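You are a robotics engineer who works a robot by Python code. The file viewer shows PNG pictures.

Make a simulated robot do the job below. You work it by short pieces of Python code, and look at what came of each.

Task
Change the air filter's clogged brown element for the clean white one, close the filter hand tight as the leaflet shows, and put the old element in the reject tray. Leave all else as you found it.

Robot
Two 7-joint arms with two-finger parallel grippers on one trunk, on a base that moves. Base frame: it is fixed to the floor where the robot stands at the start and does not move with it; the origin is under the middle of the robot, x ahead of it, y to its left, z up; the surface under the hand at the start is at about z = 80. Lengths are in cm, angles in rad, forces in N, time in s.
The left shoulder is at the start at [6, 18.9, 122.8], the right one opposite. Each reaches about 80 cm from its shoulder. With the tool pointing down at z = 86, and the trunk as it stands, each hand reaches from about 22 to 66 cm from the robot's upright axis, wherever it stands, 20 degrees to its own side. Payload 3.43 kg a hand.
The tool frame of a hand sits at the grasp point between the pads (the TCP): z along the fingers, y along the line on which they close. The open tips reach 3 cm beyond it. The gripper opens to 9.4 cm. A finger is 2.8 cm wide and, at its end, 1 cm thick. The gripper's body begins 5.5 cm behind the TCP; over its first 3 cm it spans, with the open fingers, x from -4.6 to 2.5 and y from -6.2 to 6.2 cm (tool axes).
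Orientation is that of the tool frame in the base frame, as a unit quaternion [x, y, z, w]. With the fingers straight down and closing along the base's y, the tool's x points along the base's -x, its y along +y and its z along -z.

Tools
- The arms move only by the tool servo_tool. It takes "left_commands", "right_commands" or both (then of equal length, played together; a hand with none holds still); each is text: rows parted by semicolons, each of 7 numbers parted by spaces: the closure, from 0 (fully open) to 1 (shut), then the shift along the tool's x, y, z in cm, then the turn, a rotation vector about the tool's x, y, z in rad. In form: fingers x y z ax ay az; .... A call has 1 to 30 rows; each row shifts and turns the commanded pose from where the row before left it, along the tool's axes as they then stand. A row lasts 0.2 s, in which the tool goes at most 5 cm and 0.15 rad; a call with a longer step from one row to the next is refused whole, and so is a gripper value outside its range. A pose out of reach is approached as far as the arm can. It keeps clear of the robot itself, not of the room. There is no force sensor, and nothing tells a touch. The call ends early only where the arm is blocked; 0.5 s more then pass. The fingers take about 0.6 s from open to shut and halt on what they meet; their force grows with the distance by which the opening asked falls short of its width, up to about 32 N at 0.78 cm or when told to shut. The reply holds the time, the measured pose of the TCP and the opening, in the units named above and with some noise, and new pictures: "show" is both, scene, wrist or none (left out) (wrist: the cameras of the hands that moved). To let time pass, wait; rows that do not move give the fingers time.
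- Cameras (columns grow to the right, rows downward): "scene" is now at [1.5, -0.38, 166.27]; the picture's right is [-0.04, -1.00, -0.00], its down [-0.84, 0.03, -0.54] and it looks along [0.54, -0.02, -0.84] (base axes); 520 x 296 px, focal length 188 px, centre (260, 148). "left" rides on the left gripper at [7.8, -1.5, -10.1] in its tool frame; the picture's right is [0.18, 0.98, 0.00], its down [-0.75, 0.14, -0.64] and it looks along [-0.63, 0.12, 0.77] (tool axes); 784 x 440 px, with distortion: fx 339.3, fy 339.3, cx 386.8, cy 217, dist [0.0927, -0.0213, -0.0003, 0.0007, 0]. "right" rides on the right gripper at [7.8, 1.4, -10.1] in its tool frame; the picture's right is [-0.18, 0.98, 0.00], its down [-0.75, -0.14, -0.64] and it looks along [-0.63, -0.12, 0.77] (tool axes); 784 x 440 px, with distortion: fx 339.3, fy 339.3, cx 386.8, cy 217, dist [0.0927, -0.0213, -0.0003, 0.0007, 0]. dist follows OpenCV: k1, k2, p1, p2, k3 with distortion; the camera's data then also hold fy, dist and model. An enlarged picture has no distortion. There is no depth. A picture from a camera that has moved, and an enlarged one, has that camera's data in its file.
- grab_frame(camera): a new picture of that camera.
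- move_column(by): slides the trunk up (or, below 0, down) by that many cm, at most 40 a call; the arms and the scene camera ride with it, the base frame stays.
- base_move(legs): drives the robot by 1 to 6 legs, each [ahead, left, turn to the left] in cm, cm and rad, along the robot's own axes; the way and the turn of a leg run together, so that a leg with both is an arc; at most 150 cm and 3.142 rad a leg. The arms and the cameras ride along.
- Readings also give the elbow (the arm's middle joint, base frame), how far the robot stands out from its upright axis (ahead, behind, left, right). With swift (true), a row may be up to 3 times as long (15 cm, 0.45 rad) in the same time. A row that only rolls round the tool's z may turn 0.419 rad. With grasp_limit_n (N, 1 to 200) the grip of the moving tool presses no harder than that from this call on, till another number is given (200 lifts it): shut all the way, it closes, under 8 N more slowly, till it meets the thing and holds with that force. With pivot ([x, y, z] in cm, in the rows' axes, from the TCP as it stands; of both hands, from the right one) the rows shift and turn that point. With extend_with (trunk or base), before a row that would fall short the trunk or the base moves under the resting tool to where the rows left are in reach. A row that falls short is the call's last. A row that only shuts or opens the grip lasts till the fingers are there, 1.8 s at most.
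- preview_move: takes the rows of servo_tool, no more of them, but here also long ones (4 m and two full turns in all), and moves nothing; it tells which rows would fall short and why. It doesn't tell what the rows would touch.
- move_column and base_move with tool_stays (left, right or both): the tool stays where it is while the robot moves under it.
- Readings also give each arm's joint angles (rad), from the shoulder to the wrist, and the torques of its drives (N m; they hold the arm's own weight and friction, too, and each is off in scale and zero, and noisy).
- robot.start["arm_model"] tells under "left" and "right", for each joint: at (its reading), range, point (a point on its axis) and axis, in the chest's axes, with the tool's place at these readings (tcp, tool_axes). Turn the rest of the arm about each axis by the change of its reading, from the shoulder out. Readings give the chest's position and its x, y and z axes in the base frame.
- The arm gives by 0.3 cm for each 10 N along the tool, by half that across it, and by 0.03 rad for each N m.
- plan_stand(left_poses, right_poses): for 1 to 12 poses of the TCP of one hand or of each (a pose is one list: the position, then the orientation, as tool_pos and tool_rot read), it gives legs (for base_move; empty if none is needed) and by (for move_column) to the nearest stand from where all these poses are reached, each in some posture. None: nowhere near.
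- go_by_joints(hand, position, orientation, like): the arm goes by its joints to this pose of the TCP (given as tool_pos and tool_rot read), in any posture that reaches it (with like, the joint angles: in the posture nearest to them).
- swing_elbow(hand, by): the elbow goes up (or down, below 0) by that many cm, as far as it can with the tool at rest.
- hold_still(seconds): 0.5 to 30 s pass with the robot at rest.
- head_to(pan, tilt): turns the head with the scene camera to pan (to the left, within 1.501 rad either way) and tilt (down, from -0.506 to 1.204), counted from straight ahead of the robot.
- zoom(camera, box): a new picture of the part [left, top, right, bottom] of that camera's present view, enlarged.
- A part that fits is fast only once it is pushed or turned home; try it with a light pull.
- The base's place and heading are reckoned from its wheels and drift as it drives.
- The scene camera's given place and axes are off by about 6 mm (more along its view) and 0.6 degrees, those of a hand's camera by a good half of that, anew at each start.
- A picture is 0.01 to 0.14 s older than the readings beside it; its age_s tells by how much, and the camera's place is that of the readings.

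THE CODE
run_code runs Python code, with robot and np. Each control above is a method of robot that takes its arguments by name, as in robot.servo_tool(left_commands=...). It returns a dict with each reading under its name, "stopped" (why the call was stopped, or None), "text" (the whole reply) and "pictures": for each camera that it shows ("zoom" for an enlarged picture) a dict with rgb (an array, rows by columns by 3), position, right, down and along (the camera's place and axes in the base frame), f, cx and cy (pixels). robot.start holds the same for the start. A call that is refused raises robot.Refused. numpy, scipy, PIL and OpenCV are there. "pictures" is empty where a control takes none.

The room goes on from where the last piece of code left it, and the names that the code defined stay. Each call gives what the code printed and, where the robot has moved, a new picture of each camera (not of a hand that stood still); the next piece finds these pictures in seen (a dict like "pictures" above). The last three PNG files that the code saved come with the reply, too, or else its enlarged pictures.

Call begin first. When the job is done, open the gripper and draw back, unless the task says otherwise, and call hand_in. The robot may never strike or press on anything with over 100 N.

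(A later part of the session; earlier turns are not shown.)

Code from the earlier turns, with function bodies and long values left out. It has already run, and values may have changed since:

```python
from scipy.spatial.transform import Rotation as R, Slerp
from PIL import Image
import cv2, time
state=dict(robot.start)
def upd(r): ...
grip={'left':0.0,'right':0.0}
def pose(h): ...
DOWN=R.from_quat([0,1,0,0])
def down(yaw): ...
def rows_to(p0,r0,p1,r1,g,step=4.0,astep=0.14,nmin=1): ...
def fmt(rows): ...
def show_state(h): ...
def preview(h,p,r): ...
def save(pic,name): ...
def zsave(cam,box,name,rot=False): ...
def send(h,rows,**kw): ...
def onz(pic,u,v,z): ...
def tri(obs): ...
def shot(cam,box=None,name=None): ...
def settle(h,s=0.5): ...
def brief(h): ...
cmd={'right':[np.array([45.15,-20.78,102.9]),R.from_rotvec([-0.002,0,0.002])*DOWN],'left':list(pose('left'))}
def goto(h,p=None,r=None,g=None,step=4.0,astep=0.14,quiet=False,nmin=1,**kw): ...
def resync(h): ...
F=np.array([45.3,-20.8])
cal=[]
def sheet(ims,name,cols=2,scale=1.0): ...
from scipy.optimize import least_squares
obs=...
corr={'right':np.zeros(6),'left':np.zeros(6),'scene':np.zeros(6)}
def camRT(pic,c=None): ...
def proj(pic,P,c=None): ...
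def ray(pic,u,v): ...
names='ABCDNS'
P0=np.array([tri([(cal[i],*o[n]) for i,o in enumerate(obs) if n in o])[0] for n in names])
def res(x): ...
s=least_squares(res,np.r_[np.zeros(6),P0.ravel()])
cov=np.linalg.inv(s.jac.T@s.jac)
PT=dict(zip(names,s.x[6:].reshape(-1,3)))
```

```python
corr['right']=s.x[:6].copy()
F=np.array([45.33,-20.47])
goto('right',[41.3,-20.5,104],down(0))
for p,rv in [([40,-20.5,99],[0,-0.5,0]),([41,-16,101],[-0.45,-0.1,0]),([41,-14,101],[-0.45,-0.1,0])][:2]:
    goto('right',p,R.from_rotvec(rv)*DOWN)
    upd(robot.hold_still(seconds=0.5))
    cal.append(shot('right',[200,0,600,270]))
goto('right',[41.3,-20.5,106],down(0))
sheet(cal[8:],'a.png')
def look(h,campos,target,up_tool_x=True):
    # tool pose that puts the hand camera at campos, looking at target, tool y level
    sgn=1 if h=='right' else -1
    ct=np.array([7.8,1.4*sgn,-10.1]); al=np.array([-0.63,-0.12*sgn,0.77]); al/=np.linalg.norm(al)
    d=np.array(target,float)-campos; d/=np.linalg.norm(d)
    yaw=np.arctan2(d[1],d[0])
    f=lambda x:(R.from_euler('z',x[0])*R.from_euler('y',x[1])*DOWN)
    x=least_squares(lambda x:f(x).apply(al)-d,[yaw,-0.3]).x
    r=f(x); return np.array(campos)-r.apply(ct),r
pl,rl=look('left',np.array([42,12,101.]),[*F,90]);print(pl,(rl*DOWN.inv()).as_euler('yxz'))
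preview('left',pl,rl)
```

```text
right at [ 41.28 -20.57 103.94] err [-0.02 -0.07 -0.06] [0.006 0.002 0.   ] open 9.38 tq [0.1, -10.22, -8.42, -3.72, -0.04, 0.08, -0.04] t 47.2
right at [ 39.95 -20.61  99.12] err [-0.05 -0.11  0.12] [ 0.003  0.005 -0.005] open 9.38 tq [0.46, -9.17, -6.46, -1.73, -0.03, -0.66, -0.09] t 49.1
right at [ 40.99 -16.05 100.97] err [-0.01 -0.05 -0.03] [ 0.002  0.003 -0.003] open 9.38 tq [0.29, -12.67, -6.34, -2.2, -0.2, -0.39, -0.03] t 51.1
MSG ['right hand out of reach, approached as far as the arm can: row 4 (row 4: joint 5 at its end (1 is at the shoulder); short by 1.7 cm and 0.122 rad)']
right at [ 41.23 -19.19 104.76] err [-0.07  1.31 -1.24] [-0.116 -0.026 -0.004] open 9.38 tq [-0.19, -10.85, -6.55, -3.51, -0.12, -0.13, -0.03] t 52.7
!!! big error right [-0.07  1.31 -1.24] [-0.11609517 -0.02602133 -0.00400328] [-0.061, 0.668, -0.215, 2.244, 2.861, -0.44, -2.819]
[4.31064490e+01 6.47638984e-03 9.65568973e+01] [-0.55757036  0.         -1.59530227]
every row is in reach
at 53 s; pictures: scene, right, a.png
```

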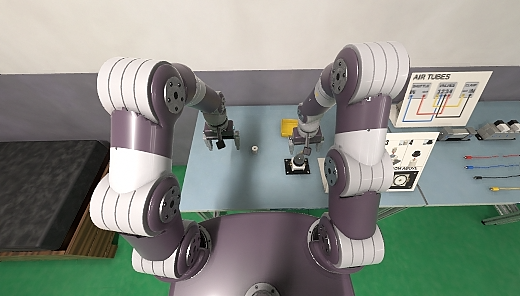

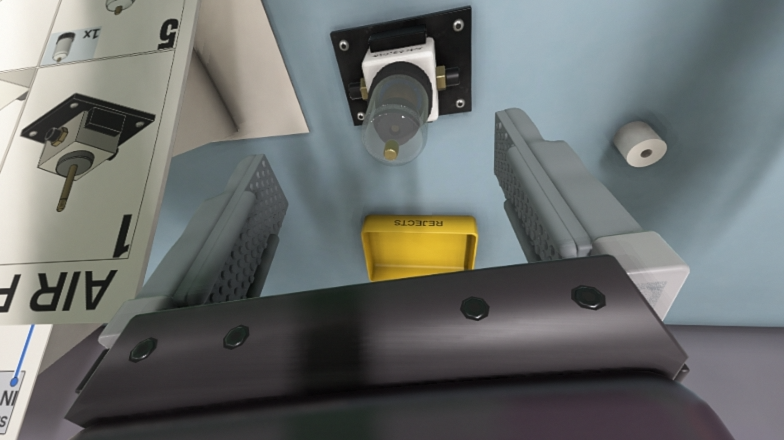

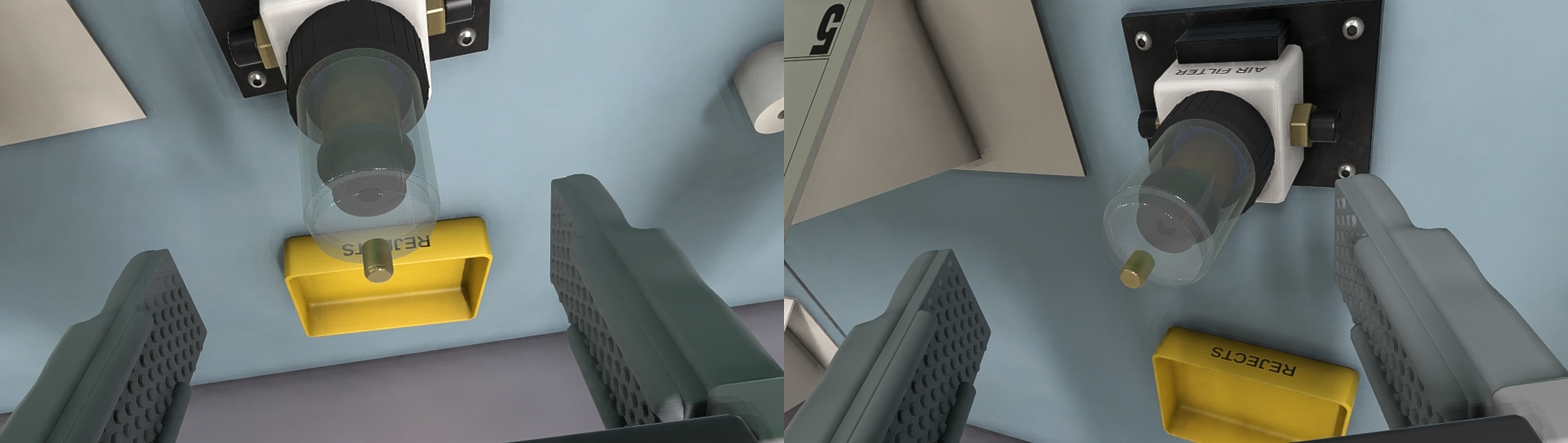

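```python
resync('right')
def qs(h): print(h,'q',state[h+'_joint angles'])
goto('right',[41,-16,105],R.from_rotvec([-0.45,-0.1,0])*DOWN);qs('right')
goto('right',[41,-18,105],R.from_rotvec([-0.35,-0.7,0])*DOWN);qs('right')
goto('right',[41,-19.5,105],R.from_rotvec([0,-0.8,0])*DOWN);qs('right')
```

```text
right at [ 40.84 -15.79 104.98] err [-0.16  0.21 -0.02] [-0.002  0.001 -0.   ] open 9.38 tq [-0.02, -11.26, -6.74, -3.0, -0.18, -0.49, -0.08] t 53.8
right q [-0.351, 0.705, -0.183, 2.224, 2.304, -0.641, -2.047]
right at [ 41.04 -18.06 104.84] err [ 0.04 -0.06 -0.16] [-0.001  0.005  0.001] open 9.38 tq [-0.17, -9.66, -6.37, -1.63, -0.03, -0.94, -0.03] t 56.3
right q [-0.323, 0.475, 0.145, 2.51, 0.799, -0.773, -0.482]
right at [ 41.08 -19.43 105.06] err [0.08 0.07 0.06] [-0.003 -0.001 -0.003] open 9.38 tq [0.43, -8.35, -6.5, -1.62, -0.07, -1.06, -0.01] t 58.4
right q [0.028, 0.321, 0.38, 2.484, -0.023, -0.845, -0.005]
at 58 s; pictures: scene, right
```

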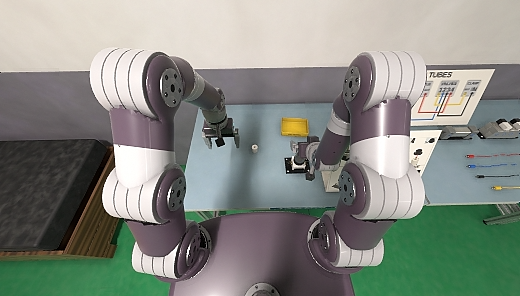

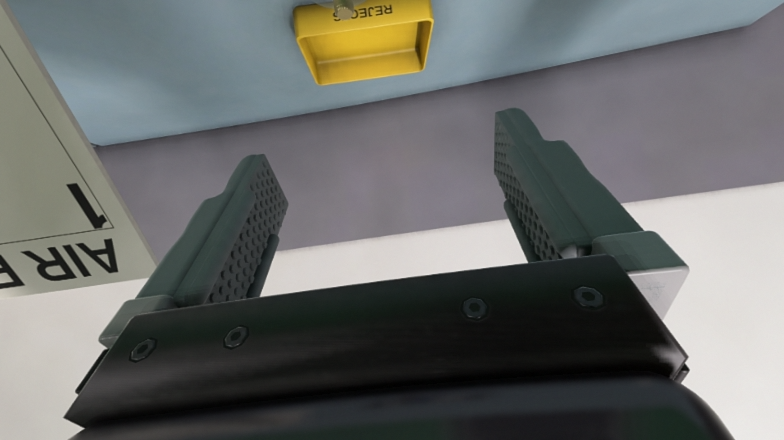

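```python
goto('right',[41,-18.9,105],R.from_rotvec([0,-0.8,0])*DOWN);qs('right')
goto('right',[41,-18.9,105],DOWN);qs('right')
pl,rl=look('left',np.array([45,14,103.]),[*F,90])
goto('left',[44,6,104],down(-1.57));qs('left')
goto('left',pl,rl);qs('left')
upd(robot.hold_still(seconds=0.5))
L0=shot('left')
u,v=proj(L0,[*F,88])[0];print(u,v)
L1=shot('left',[int(u-125),int(v-85),int(u+125),int(v+85)],'a.png')
```

```text
right at [ 41.06 -18.95 104.97] err [ 0.06 -0.05 -0.03] [-0.003 -0.001 -0.003] open 9.38 tq [-0.44, -8.89, -6.39, -1.44, 0.07, -0.78, -0.03] t 59.0
right q [0.0, 0.337, 0.41, 2.464, 0.005, -0.869, -0.003]
right at [ 41.04 -18.9  104.95] err [ 0.04  0.   -0.05] [ 0.     0.    -0.002] open 9.38 tq [-0.2, -11.21, -7.03, -3.33, 0.0, -0.03, -0.04] t 60.7
right q [0.0, 0.478, 0.087, 2.075, -0.002, 0.501, 0.002]
left at [ 43.78   5.96 104.16] err [-0.22 -0.04  0.16] [ 0.004 -0.001  0.002] open 9.39 tq [0.21, -13.92, -6.94, -2.92, -0.04, -0.1, 0.02] t 64.2
left q [-0.332, 0.602, 0.12, 1.841, -0.005, 0.578, -1.232]
left at [44.78  2.13 98.17] err [-0.21  0.01  0.04] [ 0.003 -0.    -0.001] open 9.39 tq [0.76, -15.96, -7.14, -1.84, 0.19, 0.34, -0.01] t 65.4
left q [-0.168, 0.74, 0.305, 1.679, 0.981, 0.637, -2.393]
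390.7304553807571 200.1799690754723
at 66 s; pictures: scene, right, left, a.png
```

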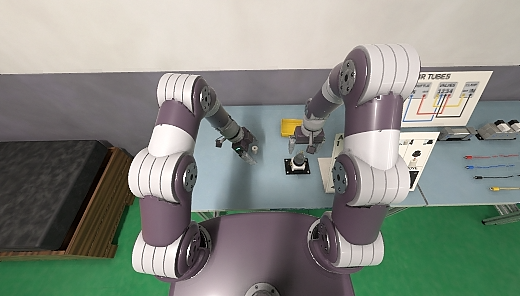

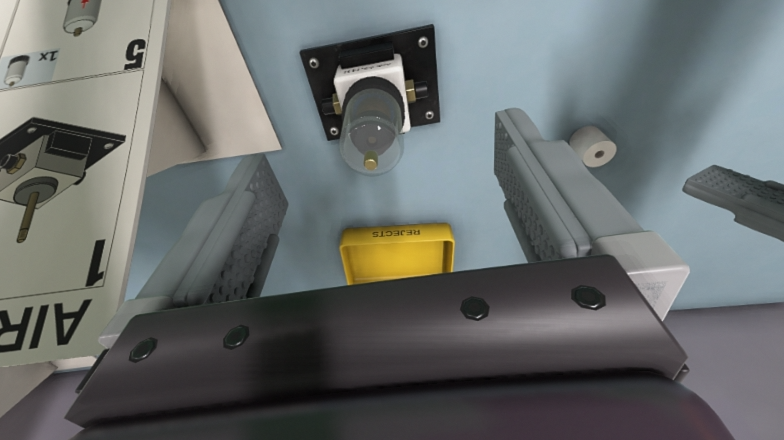

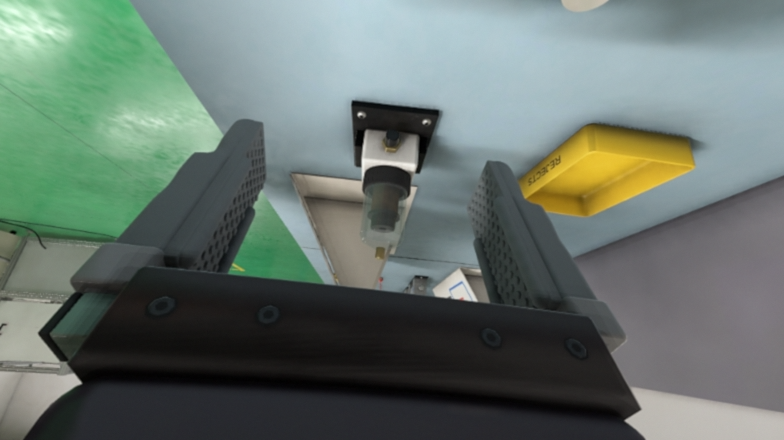

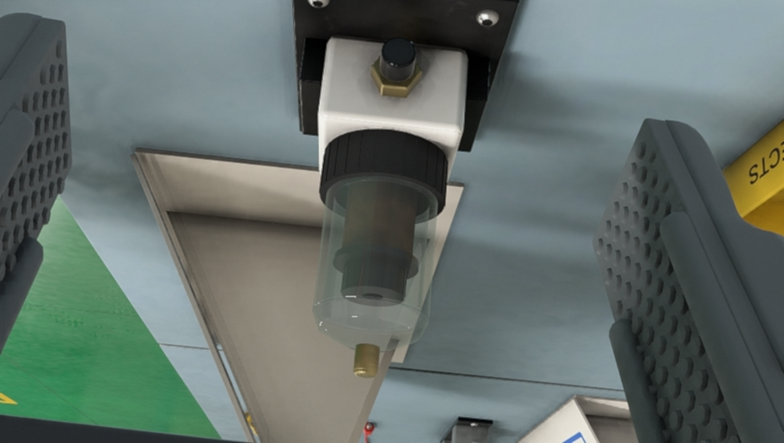

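```python
obs+= [dict(C=(467,37),D=(257,79),N=(380,273)),dict(A=(359,40),B=(569.5,28),C=(562,172),N=(348,278))]
s=least_squares(res,s.x)
print(np.round(s.x[:6],4));print(np.round(s.x[6:].reshape(-1,3),2));print(np.round(s.fun[-20:],1), np.sqrt(np.mean(s.fun**2)))
PT=dict(zip(names,s.x[6:].reshape(-1,3)));corr['right']=s.x[:6].copy()
def ortho(pic,c,u,v,wu,wv,pp=40,grid=True,lab=None):
    # resample pic on the plane c+a*u+b*v ; a in wu, b in wv (b up)
    c=np.array(c,float);u=np.array(u,float);v=np.array(v,float)
    a=np.arange(wu[0],wu[1],1/pp);b=np.arange(wv[1],wv[0],-1/pp)
    A,B=np.meshgrid(a,b);P=c+A[...,None]*u+B[...,None]*v
    uv=proj(pic,P.reshape(-1,3)).reshape(*A.shape,2).astype(np.float32)
    im=cv2.remap(pic['rgb'],uv[...,0],uv[...,1],cv2.INTER_CUBIC)
    if grid:
        ov=im.copy()
        for x in range(int(np.ceil(wu[0])),int(wu[1])+1):
            X=int(round((x-wu[0])*pp));cv2.line(ov,(X,0),(X,im.shape[0]),(255,0,0) if x==0 else (255,255,0),1)
        for y in range(int(np.ceil(wv[0])),int(wv[1])+1):
            Y=int(round((wv[1]-y)*pp));cv2.line(ov,(0,Y),(im.shape[1],Y),(255,0,0) if y==0 else (255,255,0),1)
        im=cv2.addWeighted(ov,0.3,im,0.7,0)
        for x in range(int(np.ceil(wu[0])),int(wu[1])+1):
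            cv2.putText(im,str(x),(int((x-wu[0])*pp)+2,12),0,0.4,(255,0,0),1)
        for y in range(int(np.ceil(wv[0])),int(wv[1])+1):
            cv2.putText(im,str(y),(2,int((wv[1]-y)*pp)-2),0,0.4,(255,0,0),1)
    return im
def side(pic,xy,zr,w=5,pp=50,grid=True):
    M,o=camRT(pic);d=np.array([xy[0]-o[0],xy[1]-o[1],0]);d/=np.linalg.norm(d)
    u=np.array([d[1],-d[0],0])
    return ortho(pic,[xy[0],xy[1],0],u,[0,0,1],(-w,w),zr,pp,grid)
def boxfor(cam,P,half):
    pic=shot(cam);u,v=proj(pic,P)[0];H,W=pic['rgb'].shape[:2]
    hw=half*W/H
    return [int(max(0,u-hw)),int(max(0,v-half)),int(min(W,u+hw)),int(min(H,v+half))]
L2=shot('left',[300,95,480,185]);L3=shot('left',[300,175,480,275])
sheet([L2,L3],'a.png')
for n in 'BCN': print(n,proj(L2,PT[n]),proj(L3,PT[n]))
```

```text
[-0.0007  0.0012  0.0057  0.2298 -0.0492  0.2789]
[[ 41.81 -25.54  80.73]
 [ 42.03 -15.3   80.69]
 [ 48.83 -15.43  80.74]
 [ 48.65 -25.65  80.71]
 [ 45.32 -20.44  94.46]
 [ 45.33 -20.47  90.89]]
[-2.   0.2 -2.2  0.5 -2.2  1.2 -0.3  0.6  0.2  0.4  0.7 -0.1 -0.   0.8
 -0.1  0.2  0.9  0.7 -0.1  0.8] 1.1296613615061144
B [[295.23387671  98.48829776]] [[ 295.306506   -270.11241754]]
C [[580.35619914 133.25964711]] [[ 580.17983003 -235.37143414]]
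N [[371.26465558 731.434343  ]] [[371.2708869  362.28087353]]
at 66 s; pictures: a.png
```

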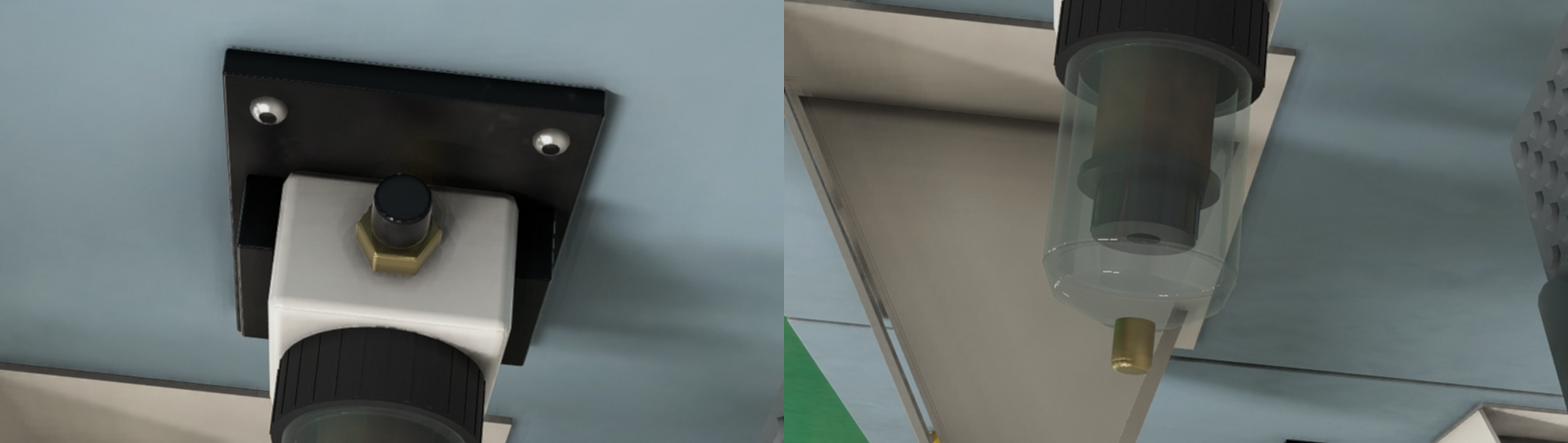

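```python
lobs=[(L2,PT['B'],(268,117)),(L2,PT['C'],(549.5,149)),(L3,PT['N'],(345.5,367))]
def fitcam(lobs):
    def rl_(c): return np.r_[np.concatenate([proj(p,P,c)[0]-uv for p,P,uv in lobs])/1.5,c[:3]/0.006,c[3:]/0.3]
    sl=least_squares(rl_,np.zeros(6));print(np.round(sl.x,4),np.round(sl.fun,1));return sl.x
corr['left']=fitcam(lobs)
F=np.array([45.33,-20.47])
L4=shot('left',[270,130,500,275])
Image.fromarray(side(L4,F,(82,96),4,60)).save('a.png')
print('white',tri([(seen['right'],601,154),(cal[8],786,122)]))
```

```text
[ 0.0029  0.0053  0.0035  0.4441 -0.1059 -0.6164] [ 0.5 -0.9 -0.4  0.1  0.1  0.8  0.5  0.9  0.6  1.5 -0.4 -2.1]
Traceback (most recent call last):
  File "code16", line 10, in <module>
    print('white',tri([(seen['right'],601,154),(cal[8],786,122)]))
                  ~~~^^^^^^^^^^^^^^^^^^^^^^^^^^^^^^^^^^^^^^^^^^^^
  File "code6", line 15, in tri
    o,d=ray(pic,u,v);M=np.eye(3)-np.outer(d,d);A+=M;b+=M@o;rs.append((o,M))
        ~~~^^^^^^^^^
  File "code11", line 29, in ray
    M,o=camRT(pic); d=M@np.array([x,y,1.])
        ~~~~~^^^^^
  File "code11", line 13, in camRT
    if c is None: c=corr[pic['cam']]
                         ~~~^^^^^^^
KeyError: 'cam'
at 66 s; pictures: a.png
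```

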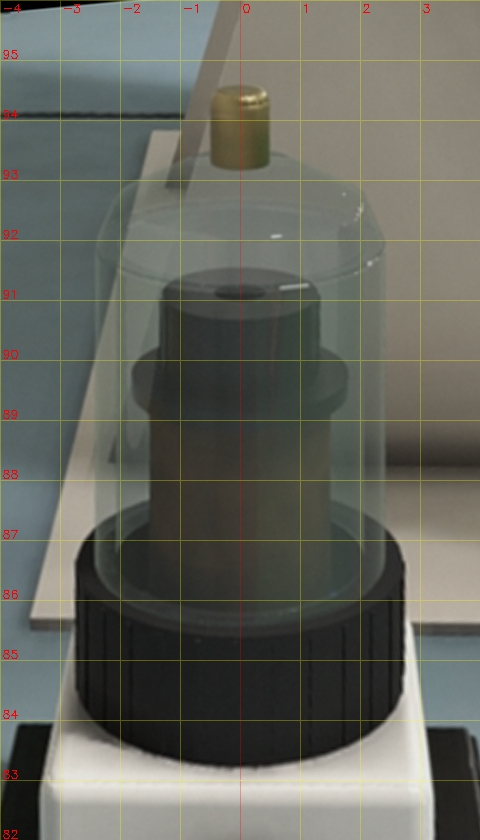

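```python
def S_(cam):
    p=dict(seen[cam]);p['cam']=cam;return p
goto('right',[*F,100],down(-2.8),astep=0.14);qs('right')
goto('right',[*F,94],step=2)
goto('right',[*F,90.4],step=1.5)
L=shot('left',[250,120,520,290])
Image.fromarray(side(L,F,(82,97),7,45)).save('a.png')
```

```text
right at [ 45.47 -20.49 100.12] err [ 0.14 -0.02  0.12] [-0.     0.002 -0.004] open 9.38 tq [0.28, -12.77, -7.94, -3.56, -0.01, -0.09, -0.08] t 70.2
right q [0.042, 0.677, 0.157, 1.84, 0.002, 0.469, 2.761]
right at [ 45.49 -20.49  93.85] err [ 0.16 -0.02 -0.15] [-0.     0.002  0.   ] open 9.38 tq [-0.16, -13.98, -7.89, -2.63, 0.02, -0.09, -0.09] t 71.2
right at [ 45.28 -20.55  90.28] err [-0.05 -0.08 -0.12] [-0.     0.002  0.002] open 9.38 tq [0.28, -13.71, -7.79, -2.74, 0.07, -0.09, -0.1] t 72.3
at 72 s; pictures: scene, right, a.png
```

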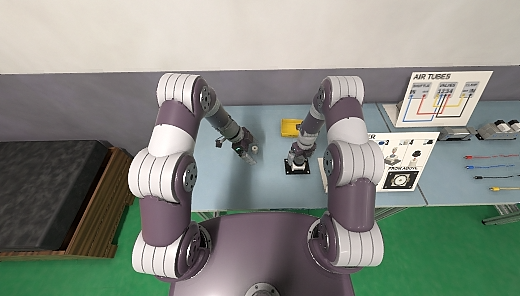

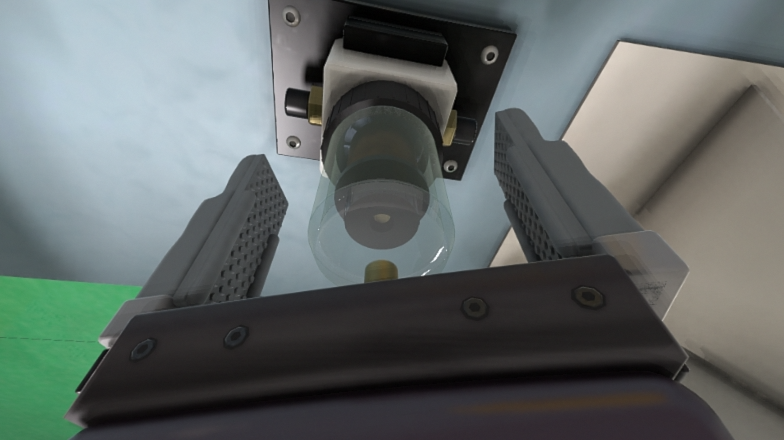

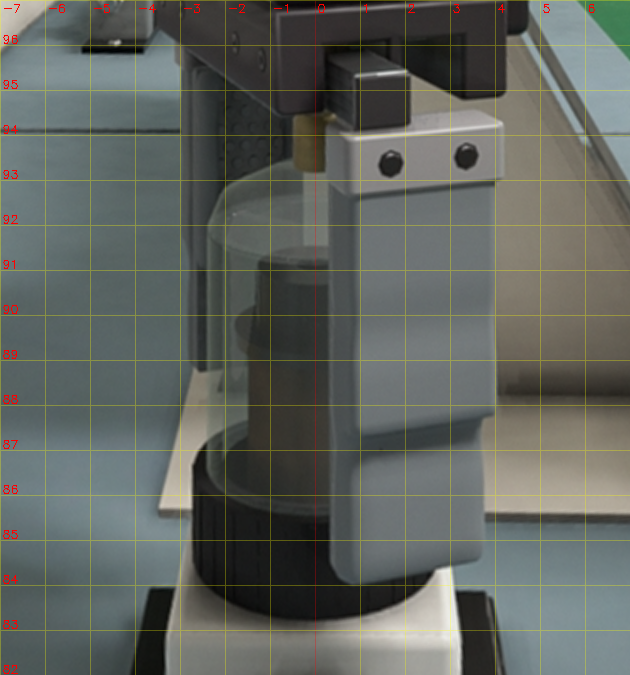

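```python
def setgrip(h,g,**kw):
    grip[h]=g
    r=send(h,[[g,0,0,0,0,0,0]],**kw)
    r=send(h,[[g,0,0,0,0,0,0]])
    pm,rm=pose(h);print(h,'grip',g,'open',state[h+'_opening'],'at',pm,'tq',state[h+'_joint torques'])
def gfor(w): return 1-w/9.4
def yaw_of(r):
    x=(r*DOWN.inv()).apply([1,0,0]);return float(np.arctan2(x[1],x[0]))
def wrap(a): return (a+np.pi)%(2*np.pi)-np.pi
def line(h='right'):
    pm,rm=pose(h);yc=yaw_of(cmd[h][1]);ym=yaw_of(rm)
    print('cmd %.3f meas %.3f lag %.3f'%(yc,ym,wrap(yc-ym)),'dp',np.round(pm-cmd[h][0],2),'z %.2f'%pm[2],'open',state[h+'_opening'],'tq',state[h+'_joint torques'])
setgrip('right',gfor(5.6));setgrip('right',1.0)
G0=shot('right',[250,40,530,260])
for y in np.arange(-2.78,-2.55,0.03):
    goto('right',r=down(y),quiet=True);line()
G1=shot('right',[250,40,530,260]);sheet([G0,G1],'a.png')
```

```text
right grip 0.4042553191489362 open 5.59 at [ 45.25 -20.58  90.28] tq [0.14, -13.99, -7.91, -2.56, 0.0, -0.05, -0.05]
right grip 1.0 open 4.71 at [ 45.26 -20.57  90.29] tq [0.36, -14.17, -7.96, -2.44, -0.06, -0.02, -0.08]
cmd -2.780 meas -2.794 lag 0.014 dp [-0.07 -0.1  -0.11] z 90.29 open 4.71 tq [-0.98, -14.28, -8.93, -3.72, -0.27, -0.44, -0.38]
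cmd -2.750 meas -2.761 lag 0.011 dp [-0.07 -0.1  -0.11] z 90.29 open 4.71 tq [-0.31, -14.98, -8.9, -3.88, -0.41, -0.5, -0.38]
cmd -2.720 meas -2.733 lag 0.013 dp [-0.07 -0.1  -0.11] z 90.29 open 4.71 tq [-0.97, -14.96, -8.72, -3.82, -0.26, -0.59, -0.38]
cmd -2.690 meas -2.708 lag 0.018 dp [-0.07 -0.1  -0.11] z 90.29 open 4.71 tq [-1.15, -14.78, -8.94, -3.87, -0.25, -0.49, -0.41]
cmd -2.660 meas -2.673 lag 0.013 dp [-0.07 -0.1  -0.11] z 90.29 open 4.71 tq [-1.2, -15.0, -8.82, -3.81, -0.21, -0.56, -0.39]
cmd -2.630 meas -2.639 lag 0.009 dp [-0.07 -0.1  -0.11] z 90.29 open 4.71 tq [-1.1, -14.8, -8.81, -3.96, -0.09, -0.5, -0.31]
cmd -2.600 meas -2.608 lag 0.008 dp [-0.07 -0.1  -0.11] z 90.29 open 4.71 tq [-1.16, -14.86, -9.06, -3.88, -0.23, -0.57, -0.35]
cmd -2.570 meas -2.580 lag 0.010 dp [-0.07 -0.1  -0.11] z 90.29 open 4.71 tq [-1.25, -14.65, -8.23, -2.65, -0.12, -0.12, -0.32]
at 78 s; pictures: scene, right, a.png
```

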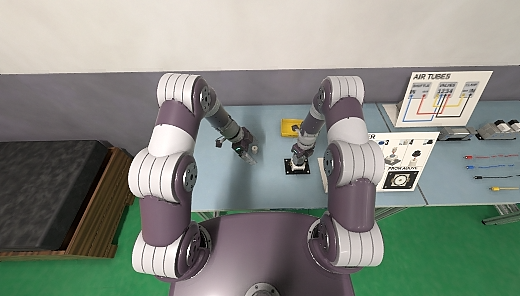

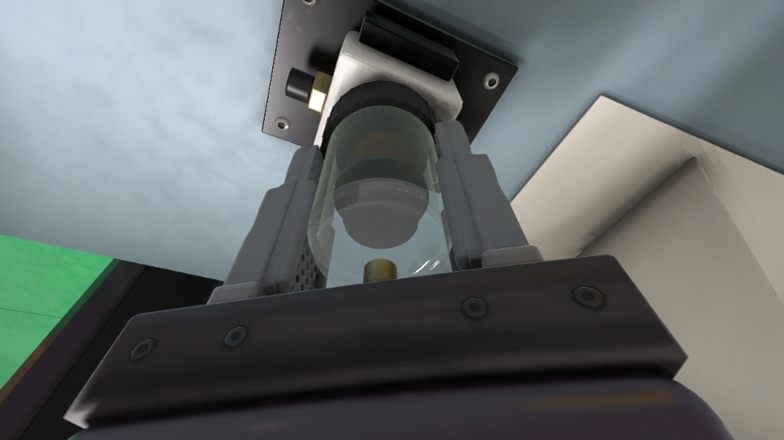

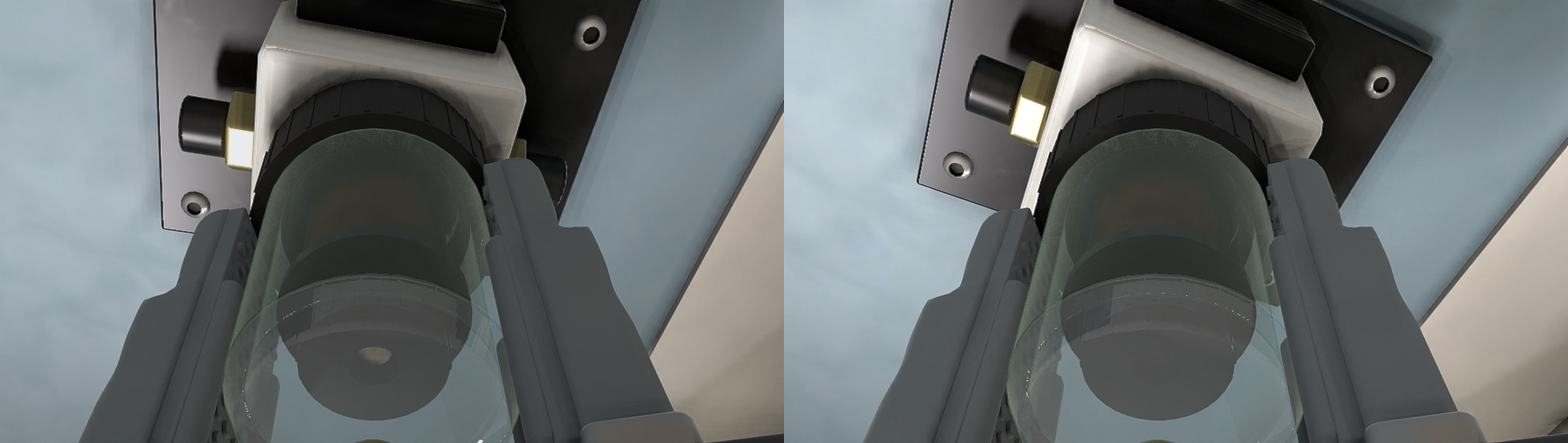

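```python
def turn(y1,dz=0.0,stepy=0.4,h='right',log=True):
    y0=yaw_of(cmd[h][1]);n=int(np.ceil(abs(y1-y0)/stepy-1e-6));p0=cmd[h][0].copy()
    for i in range(1,n+1):
        r=goto(h,p0+[0,0,dz*i/n],down(y0+(y1-y0)*i/n),quiet=True)
        if log: line(h)
        if r['stopped']: break
turn(-2.3,0,0.09)
turn(0.35,0.1)
L=shot('left',[250,120,520,290])
Image.fromarray(side(L,F,(82,97),7,45)).save('a.png')
```

```text
cmd -2.480 meas -2.486 lag 0.006 dp [-0.07 -0.1  -0.1 ] z 90.30 open 4.71 tq [-0.11, -15.25, -9.06, -3.65, -0.23, -0.62, -0.26]
cmd -2.390 meas -2.390 lag -0.000 dp [-0.07 -0.1  -0.1 ] z 90.30 open 4.71 tq [0.32, -14.32, -8.55, -3.08, -0.14, -0.1, -0.17]
cmd -2.300 meas -2.301 lag 0.001 dp [-0.07 -0.1  -0.1 ] z 90.30 open 4.71 tq [0.39, -14.45, -8.12, -2.99, -0.17, -0.11, -0.09]
cmd -1.921 meas -1.922 lag 0.000 dp [-0.07 -0.09 -0.1 ] z 90.31 open 4.71 tq [0.39, -14.0, -8.28, -2.88, 0.05, -0.04, -0.07]
cmd -1.543 meas -1.543 lag -0.000 dp [-0.08 -0.09 -0.11] z 90.32 open 4.71 tq [-0.26, -14.11, -8.43, -2.4, -0.15, -0.18, 0.0]
cmd -1.164 meas -1.165 lag 0.001 dp [ 0.06 -0.03 -0.12] z 90.32 open 4.71 tq [-0.12, -14.18, -7.78, -2.55, -0.09, -0.04, -0.09]
cmd -0.786 meas -0.781 lag -0.004 dp [ 0.06 -0.03 -0.13] z 90.33 open 4.71 tq [0.25, -14.84, -8.82, -3.64, -0.13, -0.39, -0.09]
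cmd -0.407 meas -0.407 lag -0.000 dp [ 0.06 -0.04 -0.13] z 90.34 open 4.71 tq [0.32, -14.52, -8.96, -3.7, 0.08, -0.47, -0.07]
cmd -0.029 meas -0.030 lag 0.001 dp [ 0.05 -0.04 -0.14] z 90.35 open 4.71 tq [0.19, -15.03, -9.05, -3.71, -0.07, -0.52, -0.1]
cmd 0.350 meas 0.356 lag -0.006 dp [ 0.05 -0.04 -0.13] z 90.37 open 4.71 tq [0.1, -13.2, -7.3, -2.49, -0.14, -0.4, -0.09]
at 86 s; pictures: scene, right, a.png
```

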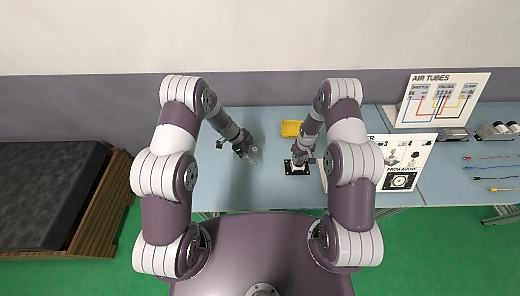

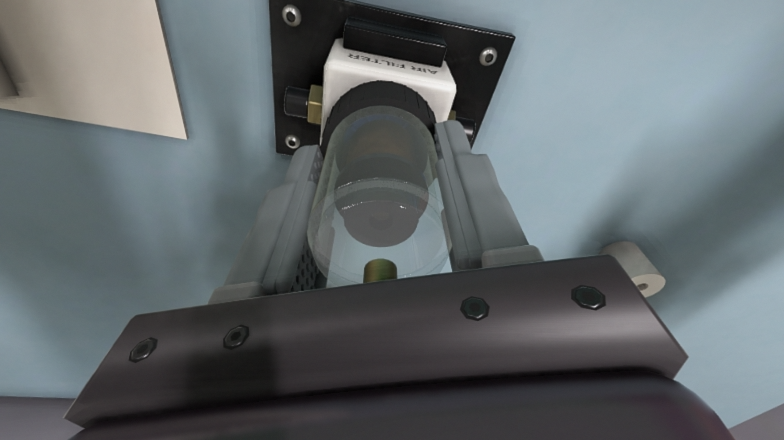

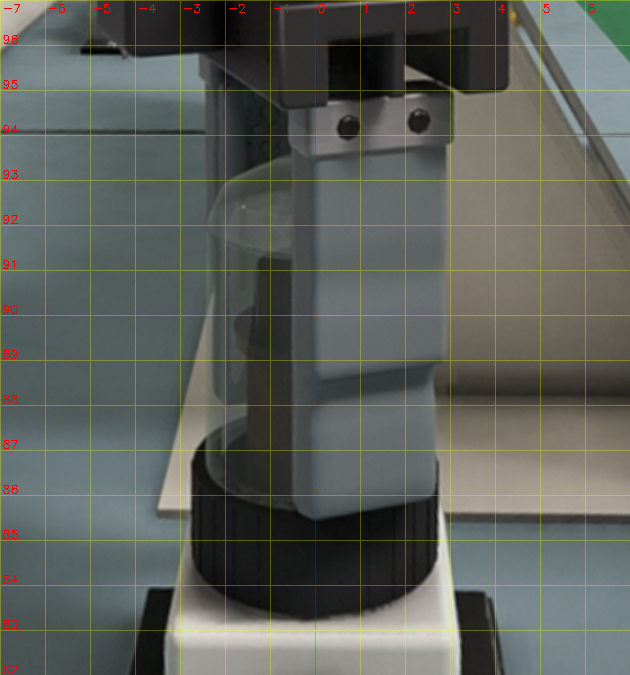

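```python
def pulltest(dz=0.4,h='right'):
    p0=cmd[h][0].copy();z0=pose(h)[0][2]
    goto(h,p0+[0,0,dz],quiet=True);upd(robot.hold_still(seconds=0.5));line(h)
    rise=pose(h)[0][2]-z0;print('pull rise %.2f'%rise)
    if rise<dz*0.55:
        goto(h,p0,quiet=True);line(h);return False
    return True
free=pulltest()
bowl_turn=3.15
```

```text
cmd 0.350 meas 0.356 lag -0.006 dp [ 0.05 -0.05 -0.53] z 90.37 open 4.71 tq [0.87, -18.05, -11.38, -4.56, -0.02, -0.5, -0.02]
pull rise 0.00
cmd 0.350 meas 0.356 lag -0.006 dp [ 0.05 -0.04 -0.13] z 90.37 open 4.71 tq [0.5, -14.01, -9.08, -3.87, 0.03, -0.71, -0.02]
at 88 s; pictures: scene
```

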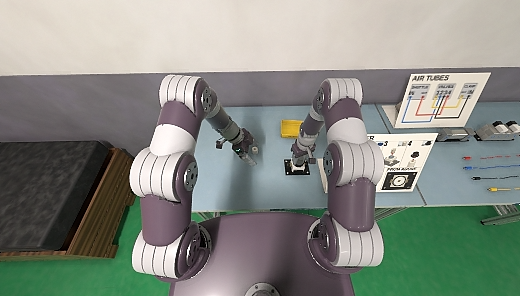

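```python
def roll(y1,h='right',step=0.35):
    y0=yaw_of(cmd[h][1]);n=int(np.ceil(abs(y1-y0)/step))
    # pure rolls about the tool's z (down): yaw + is tool -z
    rows=[[grip[h],0,0,0,0,0,-(y1-y0)/n]]*n
    r=send(h,rows);cmd[h][1]=down(y1);return r
def unstroke(wopen,dz,ya=-2.8,yb=0.35,stepy=0.8):
    setgrip('right',gfor(wopen));roll(ya);line();setgrip('right',1.0)
    turn(yb,dz,stepy)
    return pulltest()
for k in range(2):
    free=unstroke(6.6,0.09);bowl_turn+=3.15
    if free:break
print(free,bowl_turn)
L=shot('left',[250,120,520,290])
Image.fromarray(side(L,F,(82,97),7,45)).save('a.png')
```

```text
right grip 0.297872340425532 open 6.6 at [ 45.36 -20.65  90.38] tq [0.04, -13.66, -7.97, -2.76, 0.02, 0.06, -0.05]
cmd -2.800 meas -2.802 lag 0.002 dp [-0.02 -0.16 -0.14] z 90.36 open 6.6 tq [-0.07, -13.83, -8.25, -2.56, 0.06, 0.08, -0.09]
right grip 1.0 open 4.69 at [ 45.31 -20.63  90.36] tq [0.32, -14.08, -8.18, -2.66, -0.02, 0.01, -0.05]
cmd -2.012 meas -2.013 lag 0.000 dp [-0.02 -0.16 -0.13] z 90.39 open 4.7 tq [-0.08, -14.52, -8.11, -2.63, -0.12, -0.07, -0.07]
cmd -1.225 meas -1.225 lag 0.000 dp [ 0.   -0.16 -0.14] z 90.41 open 4.7 tq [-0.78, -14.29, -7.97, -2.72, 0.02, -0.02, -0.1]
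cmd -0.437 meas -0.431 lag -0.006 dp [-0.08 -0.17 -0.24] z 90.33 open 4.7 tq [-1.04, -13.68, -7.93, -2.32, 0.03, 0.16, -0.11]
cmd 0.350 meas 0.354 lag -0.004 dp [-0.07 -0.16 -0.23] z 90.36 open 4.7 tq [0.05, -13.87, -8.31, -3.58, -0.12, -0.53, -0.12]
cmd 0.350 meas 0.360 lag -0.010 dp [-0.07 -0.16 -0.63] z 90.36 open 4.7 tq [0.65, -17.82, -11.07, -4.21, -0.07, -0.41, -0.02]
pull rise 0.00
cmd 0.350 meas 0.360 lag -0.010 dp [-0.07 -0.16 -0.23] z 90.36 open 4.7 tq [-0.45, -14.1, -9.24, -4.08, 0.23, -0.67, -0.08]
right grip 0.297872340425532 open 6.6 at [ 45.51 -20.66  90.32] tq [0.1, -14.1, -7.97, -2.23, 0.01, 0.0, -0.05]
cmd -2.800 meas -2.802 lag 0.002 dp [ 0.12 -0.16 -0.24] z 90.35 open 6.6 tq [-0.42, -14.25, -7.87, -2.31, -0.07, -0.11, -0.03]
right grip 1.0 open 4.69 at [ 45.44 -20.63  90.35] tq [-0.91, -13.89, -8.11, -2.55, 0.15, 0.04, -0.06]
cmd -2.012 meas -2.010 lag -0.003 dp [ 0.07 -0.13 -0.21] z 90.40 open 4.69 tq [0.41, -14.45, -8.18, -2.5, -0.07, -0.11, -0.09]
cmd -1.225 meas -1.220 lag -0.005 dp [-0.01 -0.02 -0.34] z 90.30 open 4.69 tq [0.3, -14.08, -8.17, -2.64, -0.11, -0.02, -0.12]
cmd -0.437 meas -0.438 lag 0.000 dp [-0.05 -0.05 -0.34] z 90.32 open 4.69 tq [-0.13, -14.12, -8.84, -3.85, -0.08, -0.66, -0.12]
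cmd 0.350 meas 0.354 lag -0.004 dp [-0.06 -0.17 -0.11] z 90.57 open 4.69 tq [-1.43, -13.63, -8.89, -3.87, 0.21, -0.66, -0.08]
cmd 0.350 meas 0.356 lag -0.006 dp [-0.06 -0.17 -0.51] z 90.57 open 4.69 tq [-1.15, -16.91, -10.54, -3.96, -0.01, -0.2, 0.0]
pull rise 0.00
cmd 0.350 meas 0.356 lag -0.006 dp [-0.06 -0.17 -0.11] z 90.57 open 4.69 tq [-1.35, -13.27, -8.56, -3.48, 0.09, -0.39, -0.09]
False 9.45
at 113 s; pictures: scene, a.png
```

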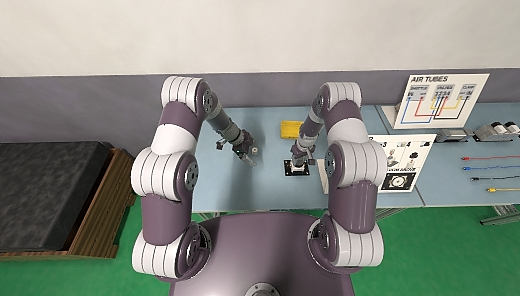

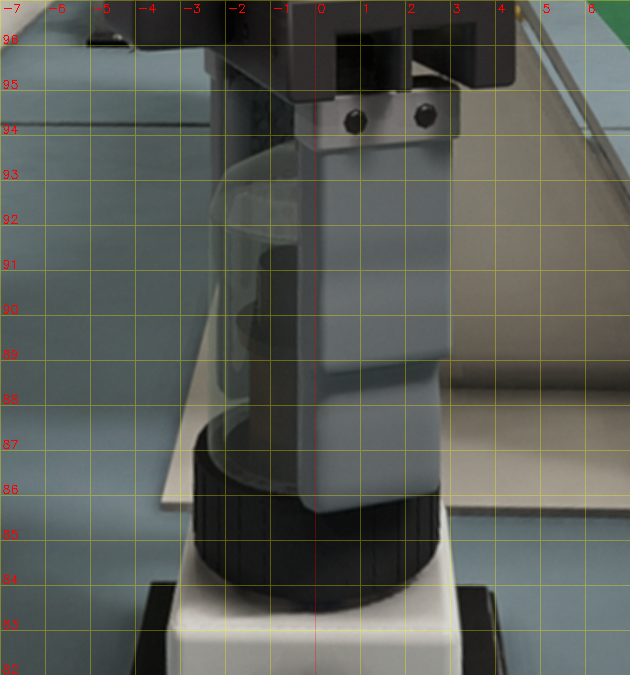

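```python
for k in range(3):
    free=unstroke(6.6,0.09);bowl_turn+=3.15
    if free:break
print(free,bowl_turn,cmd['right'][0])
L=shot('left',[250,120,520,290])
Image.fromarray(side(L,F,(82,97),7,45)).save('a.png')
```

```text
right grip 0.297872340425532 open 6.61 at [ 45.44 -20.49  90.41] tq [-0.02, -14.18, -8.01, -2.18, -0.02, -0.01, -0.04]
cmd -2.800 meas -2.798 lag -0.002 dp [ 0.07 -0.08 -0.25] z 90.43 open 6.61 tq [0.52, -13.68, -8.28, -2.84, 0.01, -0.01, -0.1]
right grip 1.0 open 4.72 at [ 45.42 -20.54  90.45] tq [-0.91, -14.06, -8.08, -2.54, 0.09, -0.01, -0.02]
cmd -2.012 meas -2.008 lag -0.004 dp [ 0.17 -0.01 -0.35] z 90.35 open 4.72 tq [0.46, -14.22, -8.37, -3.03, -0.05, -0.15, -0.09]
cmd -1.225 meas -1.225 lag 0.000 dp [-0.08 -0.12 -0.32] z 90.41 open 4.72 tq [0.4, -14.23, -8.43, -3.4, -0.16, -0.68, -0.04]
cmd -0.437 meas -0.433 lag -0.004 dp [-0.1   0.01 -0.32] z 90.43 open 4.72 tq [0.23, -13.87, -8.21, -3.32, -0.08, -0.58, -0.09]
cmd 0.350 meas 0.358 lag -0.008 dp [-0.09 -0.2  -0.27] z 90.50 open 4.72 tq [-1.25, -13.72, -8.37, -3.37, 0.15, -0.41, -0.12]
cmd 0.350 meas 0.356 lag -0.006 dp [-0.09 -0.2  -0.66] z 90.51 open 4.72 tq [-0.54, -18.78, -12.18, -4.82, 0.15, -0.37, -0.09]
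pull rise 0.01
cmd 0.350 meas 0.356 lag -0.006 dp [-0.09 -0.2  -0.26] z 90.51 open 4.72 tq [-0.84, -14.87, -9.82, -4.06, 0.17, -0.56, -0.11]
right grip 0.297872340425532 open 6.62 at [ 45.4  -20.7   90.38] tq [0.07, -14.24, -7.87, -2.28, 0.02, -0.04, -0.04]
cmd -2.800 meas -2.800 lag -0.000 dp [ 0.03 -0.26 -0.43] z 90.34 open 6.62 tq [-0.14, -14.23, -8.05, -2.25, -0.06, -0.11, -0.11]
right grip 1.0 open 4.64 at [ 45.31 -20.59  90.42] tq [0.38, -13.83, -8.16, -2.66, -0.1, 0.02, -0.01]
cmd -2.012 meas -2.006 lag -0.007 dp [-0.02 -0.12 -0.35] z 90.44 open 4.64 tq [-0.88, -12.93, -7.53, -2.71, 0.21, -0.03, -0.08]
cmd -1.225 meas -1.221 lag -0.004 dp [-0.02 -0.11 -0.36] z 90.46 open 4.64 tq [-1.38, -12.91, -7.81, -2.36, 0.02, -0.17, -0.04]
cmd -0.437 meas -0.431 lag -0.006 dp [-0.04 -0.11 -0.28] z 90.56 open 4.64 tq [-0.16, -12.82, -7.77, -2.46, -0.11, -0.12, -0.08]
cmd 0.350 meas 0.354 lag -0.004 dp [-0.04 -0.11 -0.28] z 90.58 open 4.64 tq [0.06, -12.66, -7.08, -2.31, 0.04, -0.34, -0.13]
cmd 0.350 meas 0.354 lag -0.004 dp [-0.04 -0.11 -0.68] z 90.58 open 4.64 tq [0.65, -16.37, -10.8, -4.24, -0.07, -0.26, -0.02]
pull rise 0.00
cmd 0.350 meas 0.354 lag -0.004 dp [-0.04 -0.11 -0.28] z 90.58 open 4.64 tq [0.11, -12.46, -8.29, -3.39, 0.01, -0.48, -0.02]
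right grip 0.297872340425532 open 6.66 at [ 45.41 -20.61  90.32] tq [0.1, -13.44, -8.31, -2.92, 0.01, 0.09, -0.04]
cmd -2.800 meas -2.796 lag -0.004 dp [-0.04 -0.09 -0.4 ] z 90.46 open 6.66 tq [0.29, -13.73, -8.29, -2.55, -0.02, 0.07, -0.06]
right grip 1.0 open 5.13 at [ 45.27 -20.53  90.46] tq [0.25, -13.77, -8.09, -2.63, -0.06, 0.04, -0.07]
cmd -2.012 meas -2.006 lag -0.007 dp [-0.08 -0.05 -0.42] z 90.46 open 5.13 tq [0.42, -12.8, -7.91, -2.55, -0.05, 0.0, -0.06]
cmd -1.225 meas -1.223 lag -0.002 dp [ 0.   -0.06 -0.4 ] z 90.51 open 5.13 tq [0.31, -13.0, -7.66, -2.63, 0.01, -0.1, -0.11]
cmd -0.437 meas -0.436 lag -0.002 dp [ 0.   -0.07 -0.41] z 90.52 open 5.13 tq [0.15, -14.1, -8.5, -2.95, -0.09, -0.07, -0.04]
cmd 0.350 meas 0.354 lag -0.004 dp [ 0.04 -0.08 -0.41] z 90.54 open 5.13 tq [0.28, -13.61, -7.69, -2.53, -0.05, -0.24, 0.05]
cmd 0.350 meas 0.354 lag -0.004 dp [-0.04 -0.02 -0.61] z 90.74 open 5.13 tq [0.39, -13.48, -8.5, -2.89, -0.01, 0.05, -0.08]
pull rise 0.20
cmd 0.350 meas 0.354 lag -0.004 dp [ 0.   -0.11 -0.49] z 90.46 open 5.13 tq [0.25, -14.39, -8.01, -2.37, -0.04, -0.01, -0.03]
False 18.9 [ 45.33 -20.47  90.95]
at 150 s; pictures: scene, right, a.png
```

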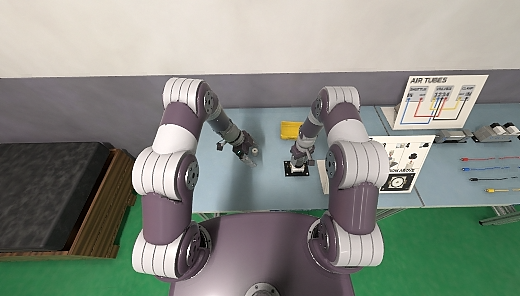

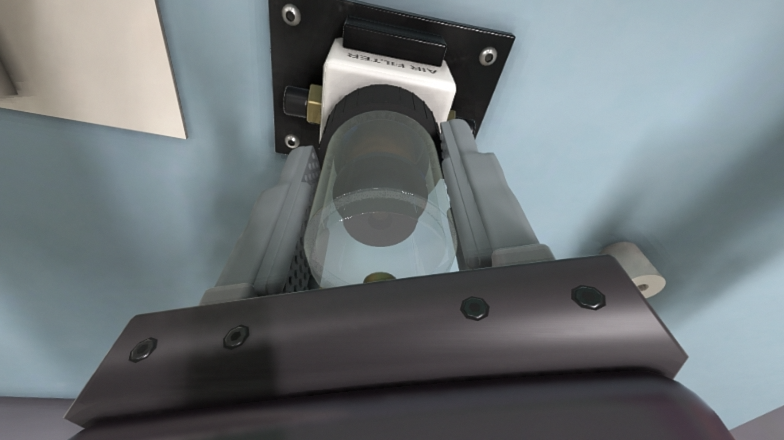

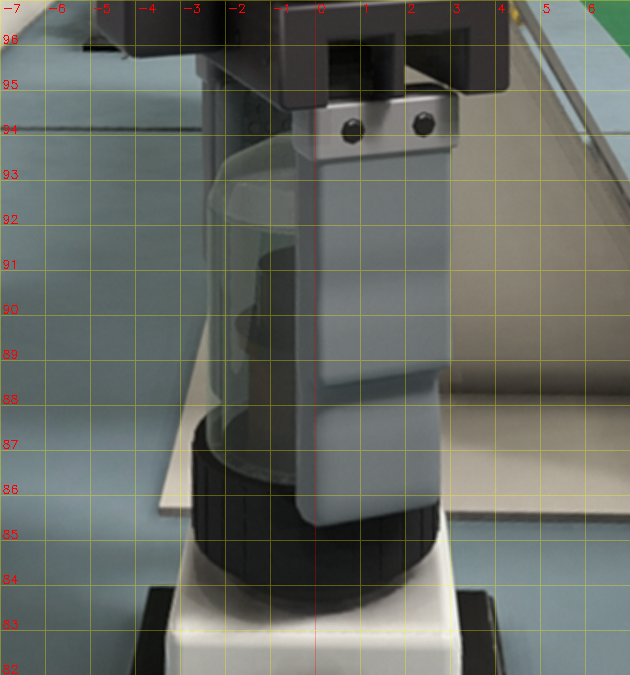

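```python
def trim(h,tol=0.12,n=3,gain=0.7,quiet=False):
    # in free air: correct the reckoned command until the reading is at the aim
    p,r=cmd[h][0].copy(),cmd[h][1]
    for i in range(n):
        pm,rm=pose(h);e=pm-p;er=(rm*r.inv()).as_rotvec()
        if np.abs(e).max()<tol and np.abs(er).max()<0.008:break
        e=np.where(np.abs(e)>tol*0.5,e,0);er=np.where(np.abs(er)>0.005,er,0)
        cmd[h]=[p+gain*e,R.from_rotvec(gain*er)*r]
        goto(h,p,r,quiet=True);upd(robot.hold_still(seconds=0.5))
    pm,rm=pose(h)
    if not quiet: print(h,'trimmed',np.round(pm,2),'err',np.round(pm-p,2),np.round((rm*r.inv()).as_rotvec(),3))
setgrip('right',gfor(6.6))
goto('right',[*F,91.0],down(0.0));trim('right')
setgrip('right',1.0)
free=pulltest(0.6)
L=shot('left',[250,120,520,290])
Image.fromarray(side(L,F,(82,97),7,45)).save('a.png')
```

```text
right grip 0.297872340425532 open 6.56 at [ 45.3  -20.47  90.24] tq [0.1, -13.89, -8.25, -2.56, 0.01, 0.02, -0.03]
right at [ 45.33 -20.55  90.38] err [ 0.   -0.08 -0.62] [-0.004  0.     0.004] open 6.56 tq [-0.06, -13.56, -8.42, -2.85, 0.07, 0.06, -0.04] t 151.8
right trimmed [ 45.39 -20.48  90.9 ] err [ 0.06 -0.01 -0.1 ] [-0.002  0.002 -0.002]
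right grip 1.0 open 4.73 at [ 45.46 -20.57  90.88] tq [-0.86, -13.78, -8.18, -2.58, 0.15, -0.01, -0.04]
cmd 0.000 meas -0.004 lag 0.004 dp [-0.01 -0.11 -0.15] z 91.45 open 4.73 tq [0.06, -14.15, -8.37, -2.67, 0.02, 0.01, -0.03]
pull rise 0.57
at 156 s; pictures: scene, right, a.png
```

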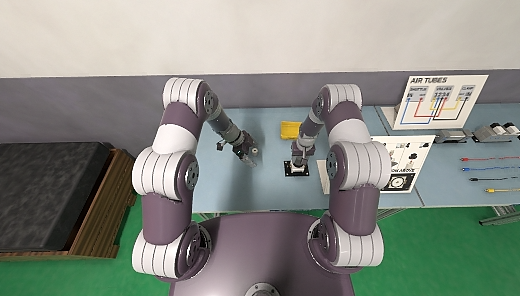

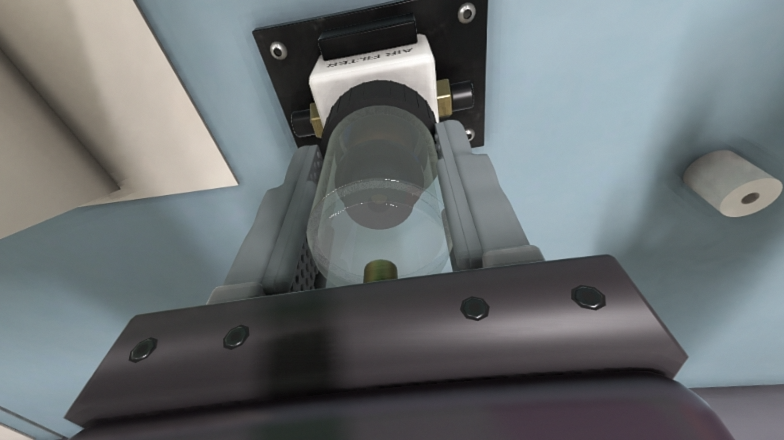

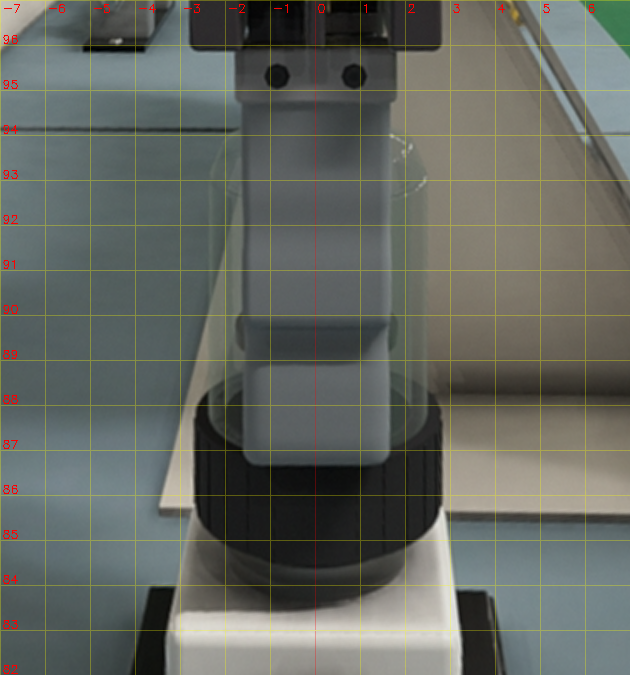

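```python
goto('right',[*F,94],step=1.0)
goto('right',[*F,100],step=1.5)
L=shot('left',[290,120,480,270])
Image.fromarray(side(L,F,(83,96),4,65)).save('a.png')
print('table edge',onz(S_('scene'),260,209,80),onz(S_('scene'),300,208,80))
print('leaflet corner',tri([(cal[0],196,308),(cal[1],148,306),(cal[2],352,387),(cal[3],522,363),(cal[4],534,372),(cal[6],722,17),(cal[7],673,77)]))
PB=np.array([34.,-11.])
goto('right',[*PB,100]);goto('right',[*PB,88]);trim('right')
```

```text
right at [ 45.24 -20.49  93.86] err [-0.09 -0.02 -0.14] [ 0.     0.004 -0.004] open 4.73 tq [-0.33, -13.42, -8.76, -3.25, -0.08, 0.08, -0.05] t 157.2
right at [ 45.34 -20.39  99.98] err [ 0.01  0.08 -0.02] [ 0.     0.004 -0.004] open 4.73 tq [0.06, -12.53, -8.99, -3.75, 0.02, 0.03, -0.09] t 158.8
table edge [25.14633605 -1.11217299 80.        ] [ 24.95268171 -19.71834247  80.        ]
leaflet corner (array([ 49.97, -32.19,  80.11]), [0.09, 0.1, 0.1, 0.01, 0.04, 0.07, 0.04])
right at [ 34.15 -10.8   99.8 ] err [ 0.15  0.2  -0.2 ] [ 0.     0.004 -0.004] open 4.74 tq [0.38, -9.18, -7.77, -2.68, 0.05, 0.09, -0.07] t 160.2
right at [ 33.95 -10.91  87.87] err [-0.05  0.09 -0.13] [ 0.     0.004 -0.004] open 4.74 tq [-0.55, -11.02, -6.52, -1.14, -0.06, -0.03, 0.0] t 161.3
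right trimmed [ 34.01 -11.04  87.94] err [ 0.01 -0.04 -0.06] [ 0.     0.004 -0.004]
at 163 s; pictures: scene, right, a.png
```

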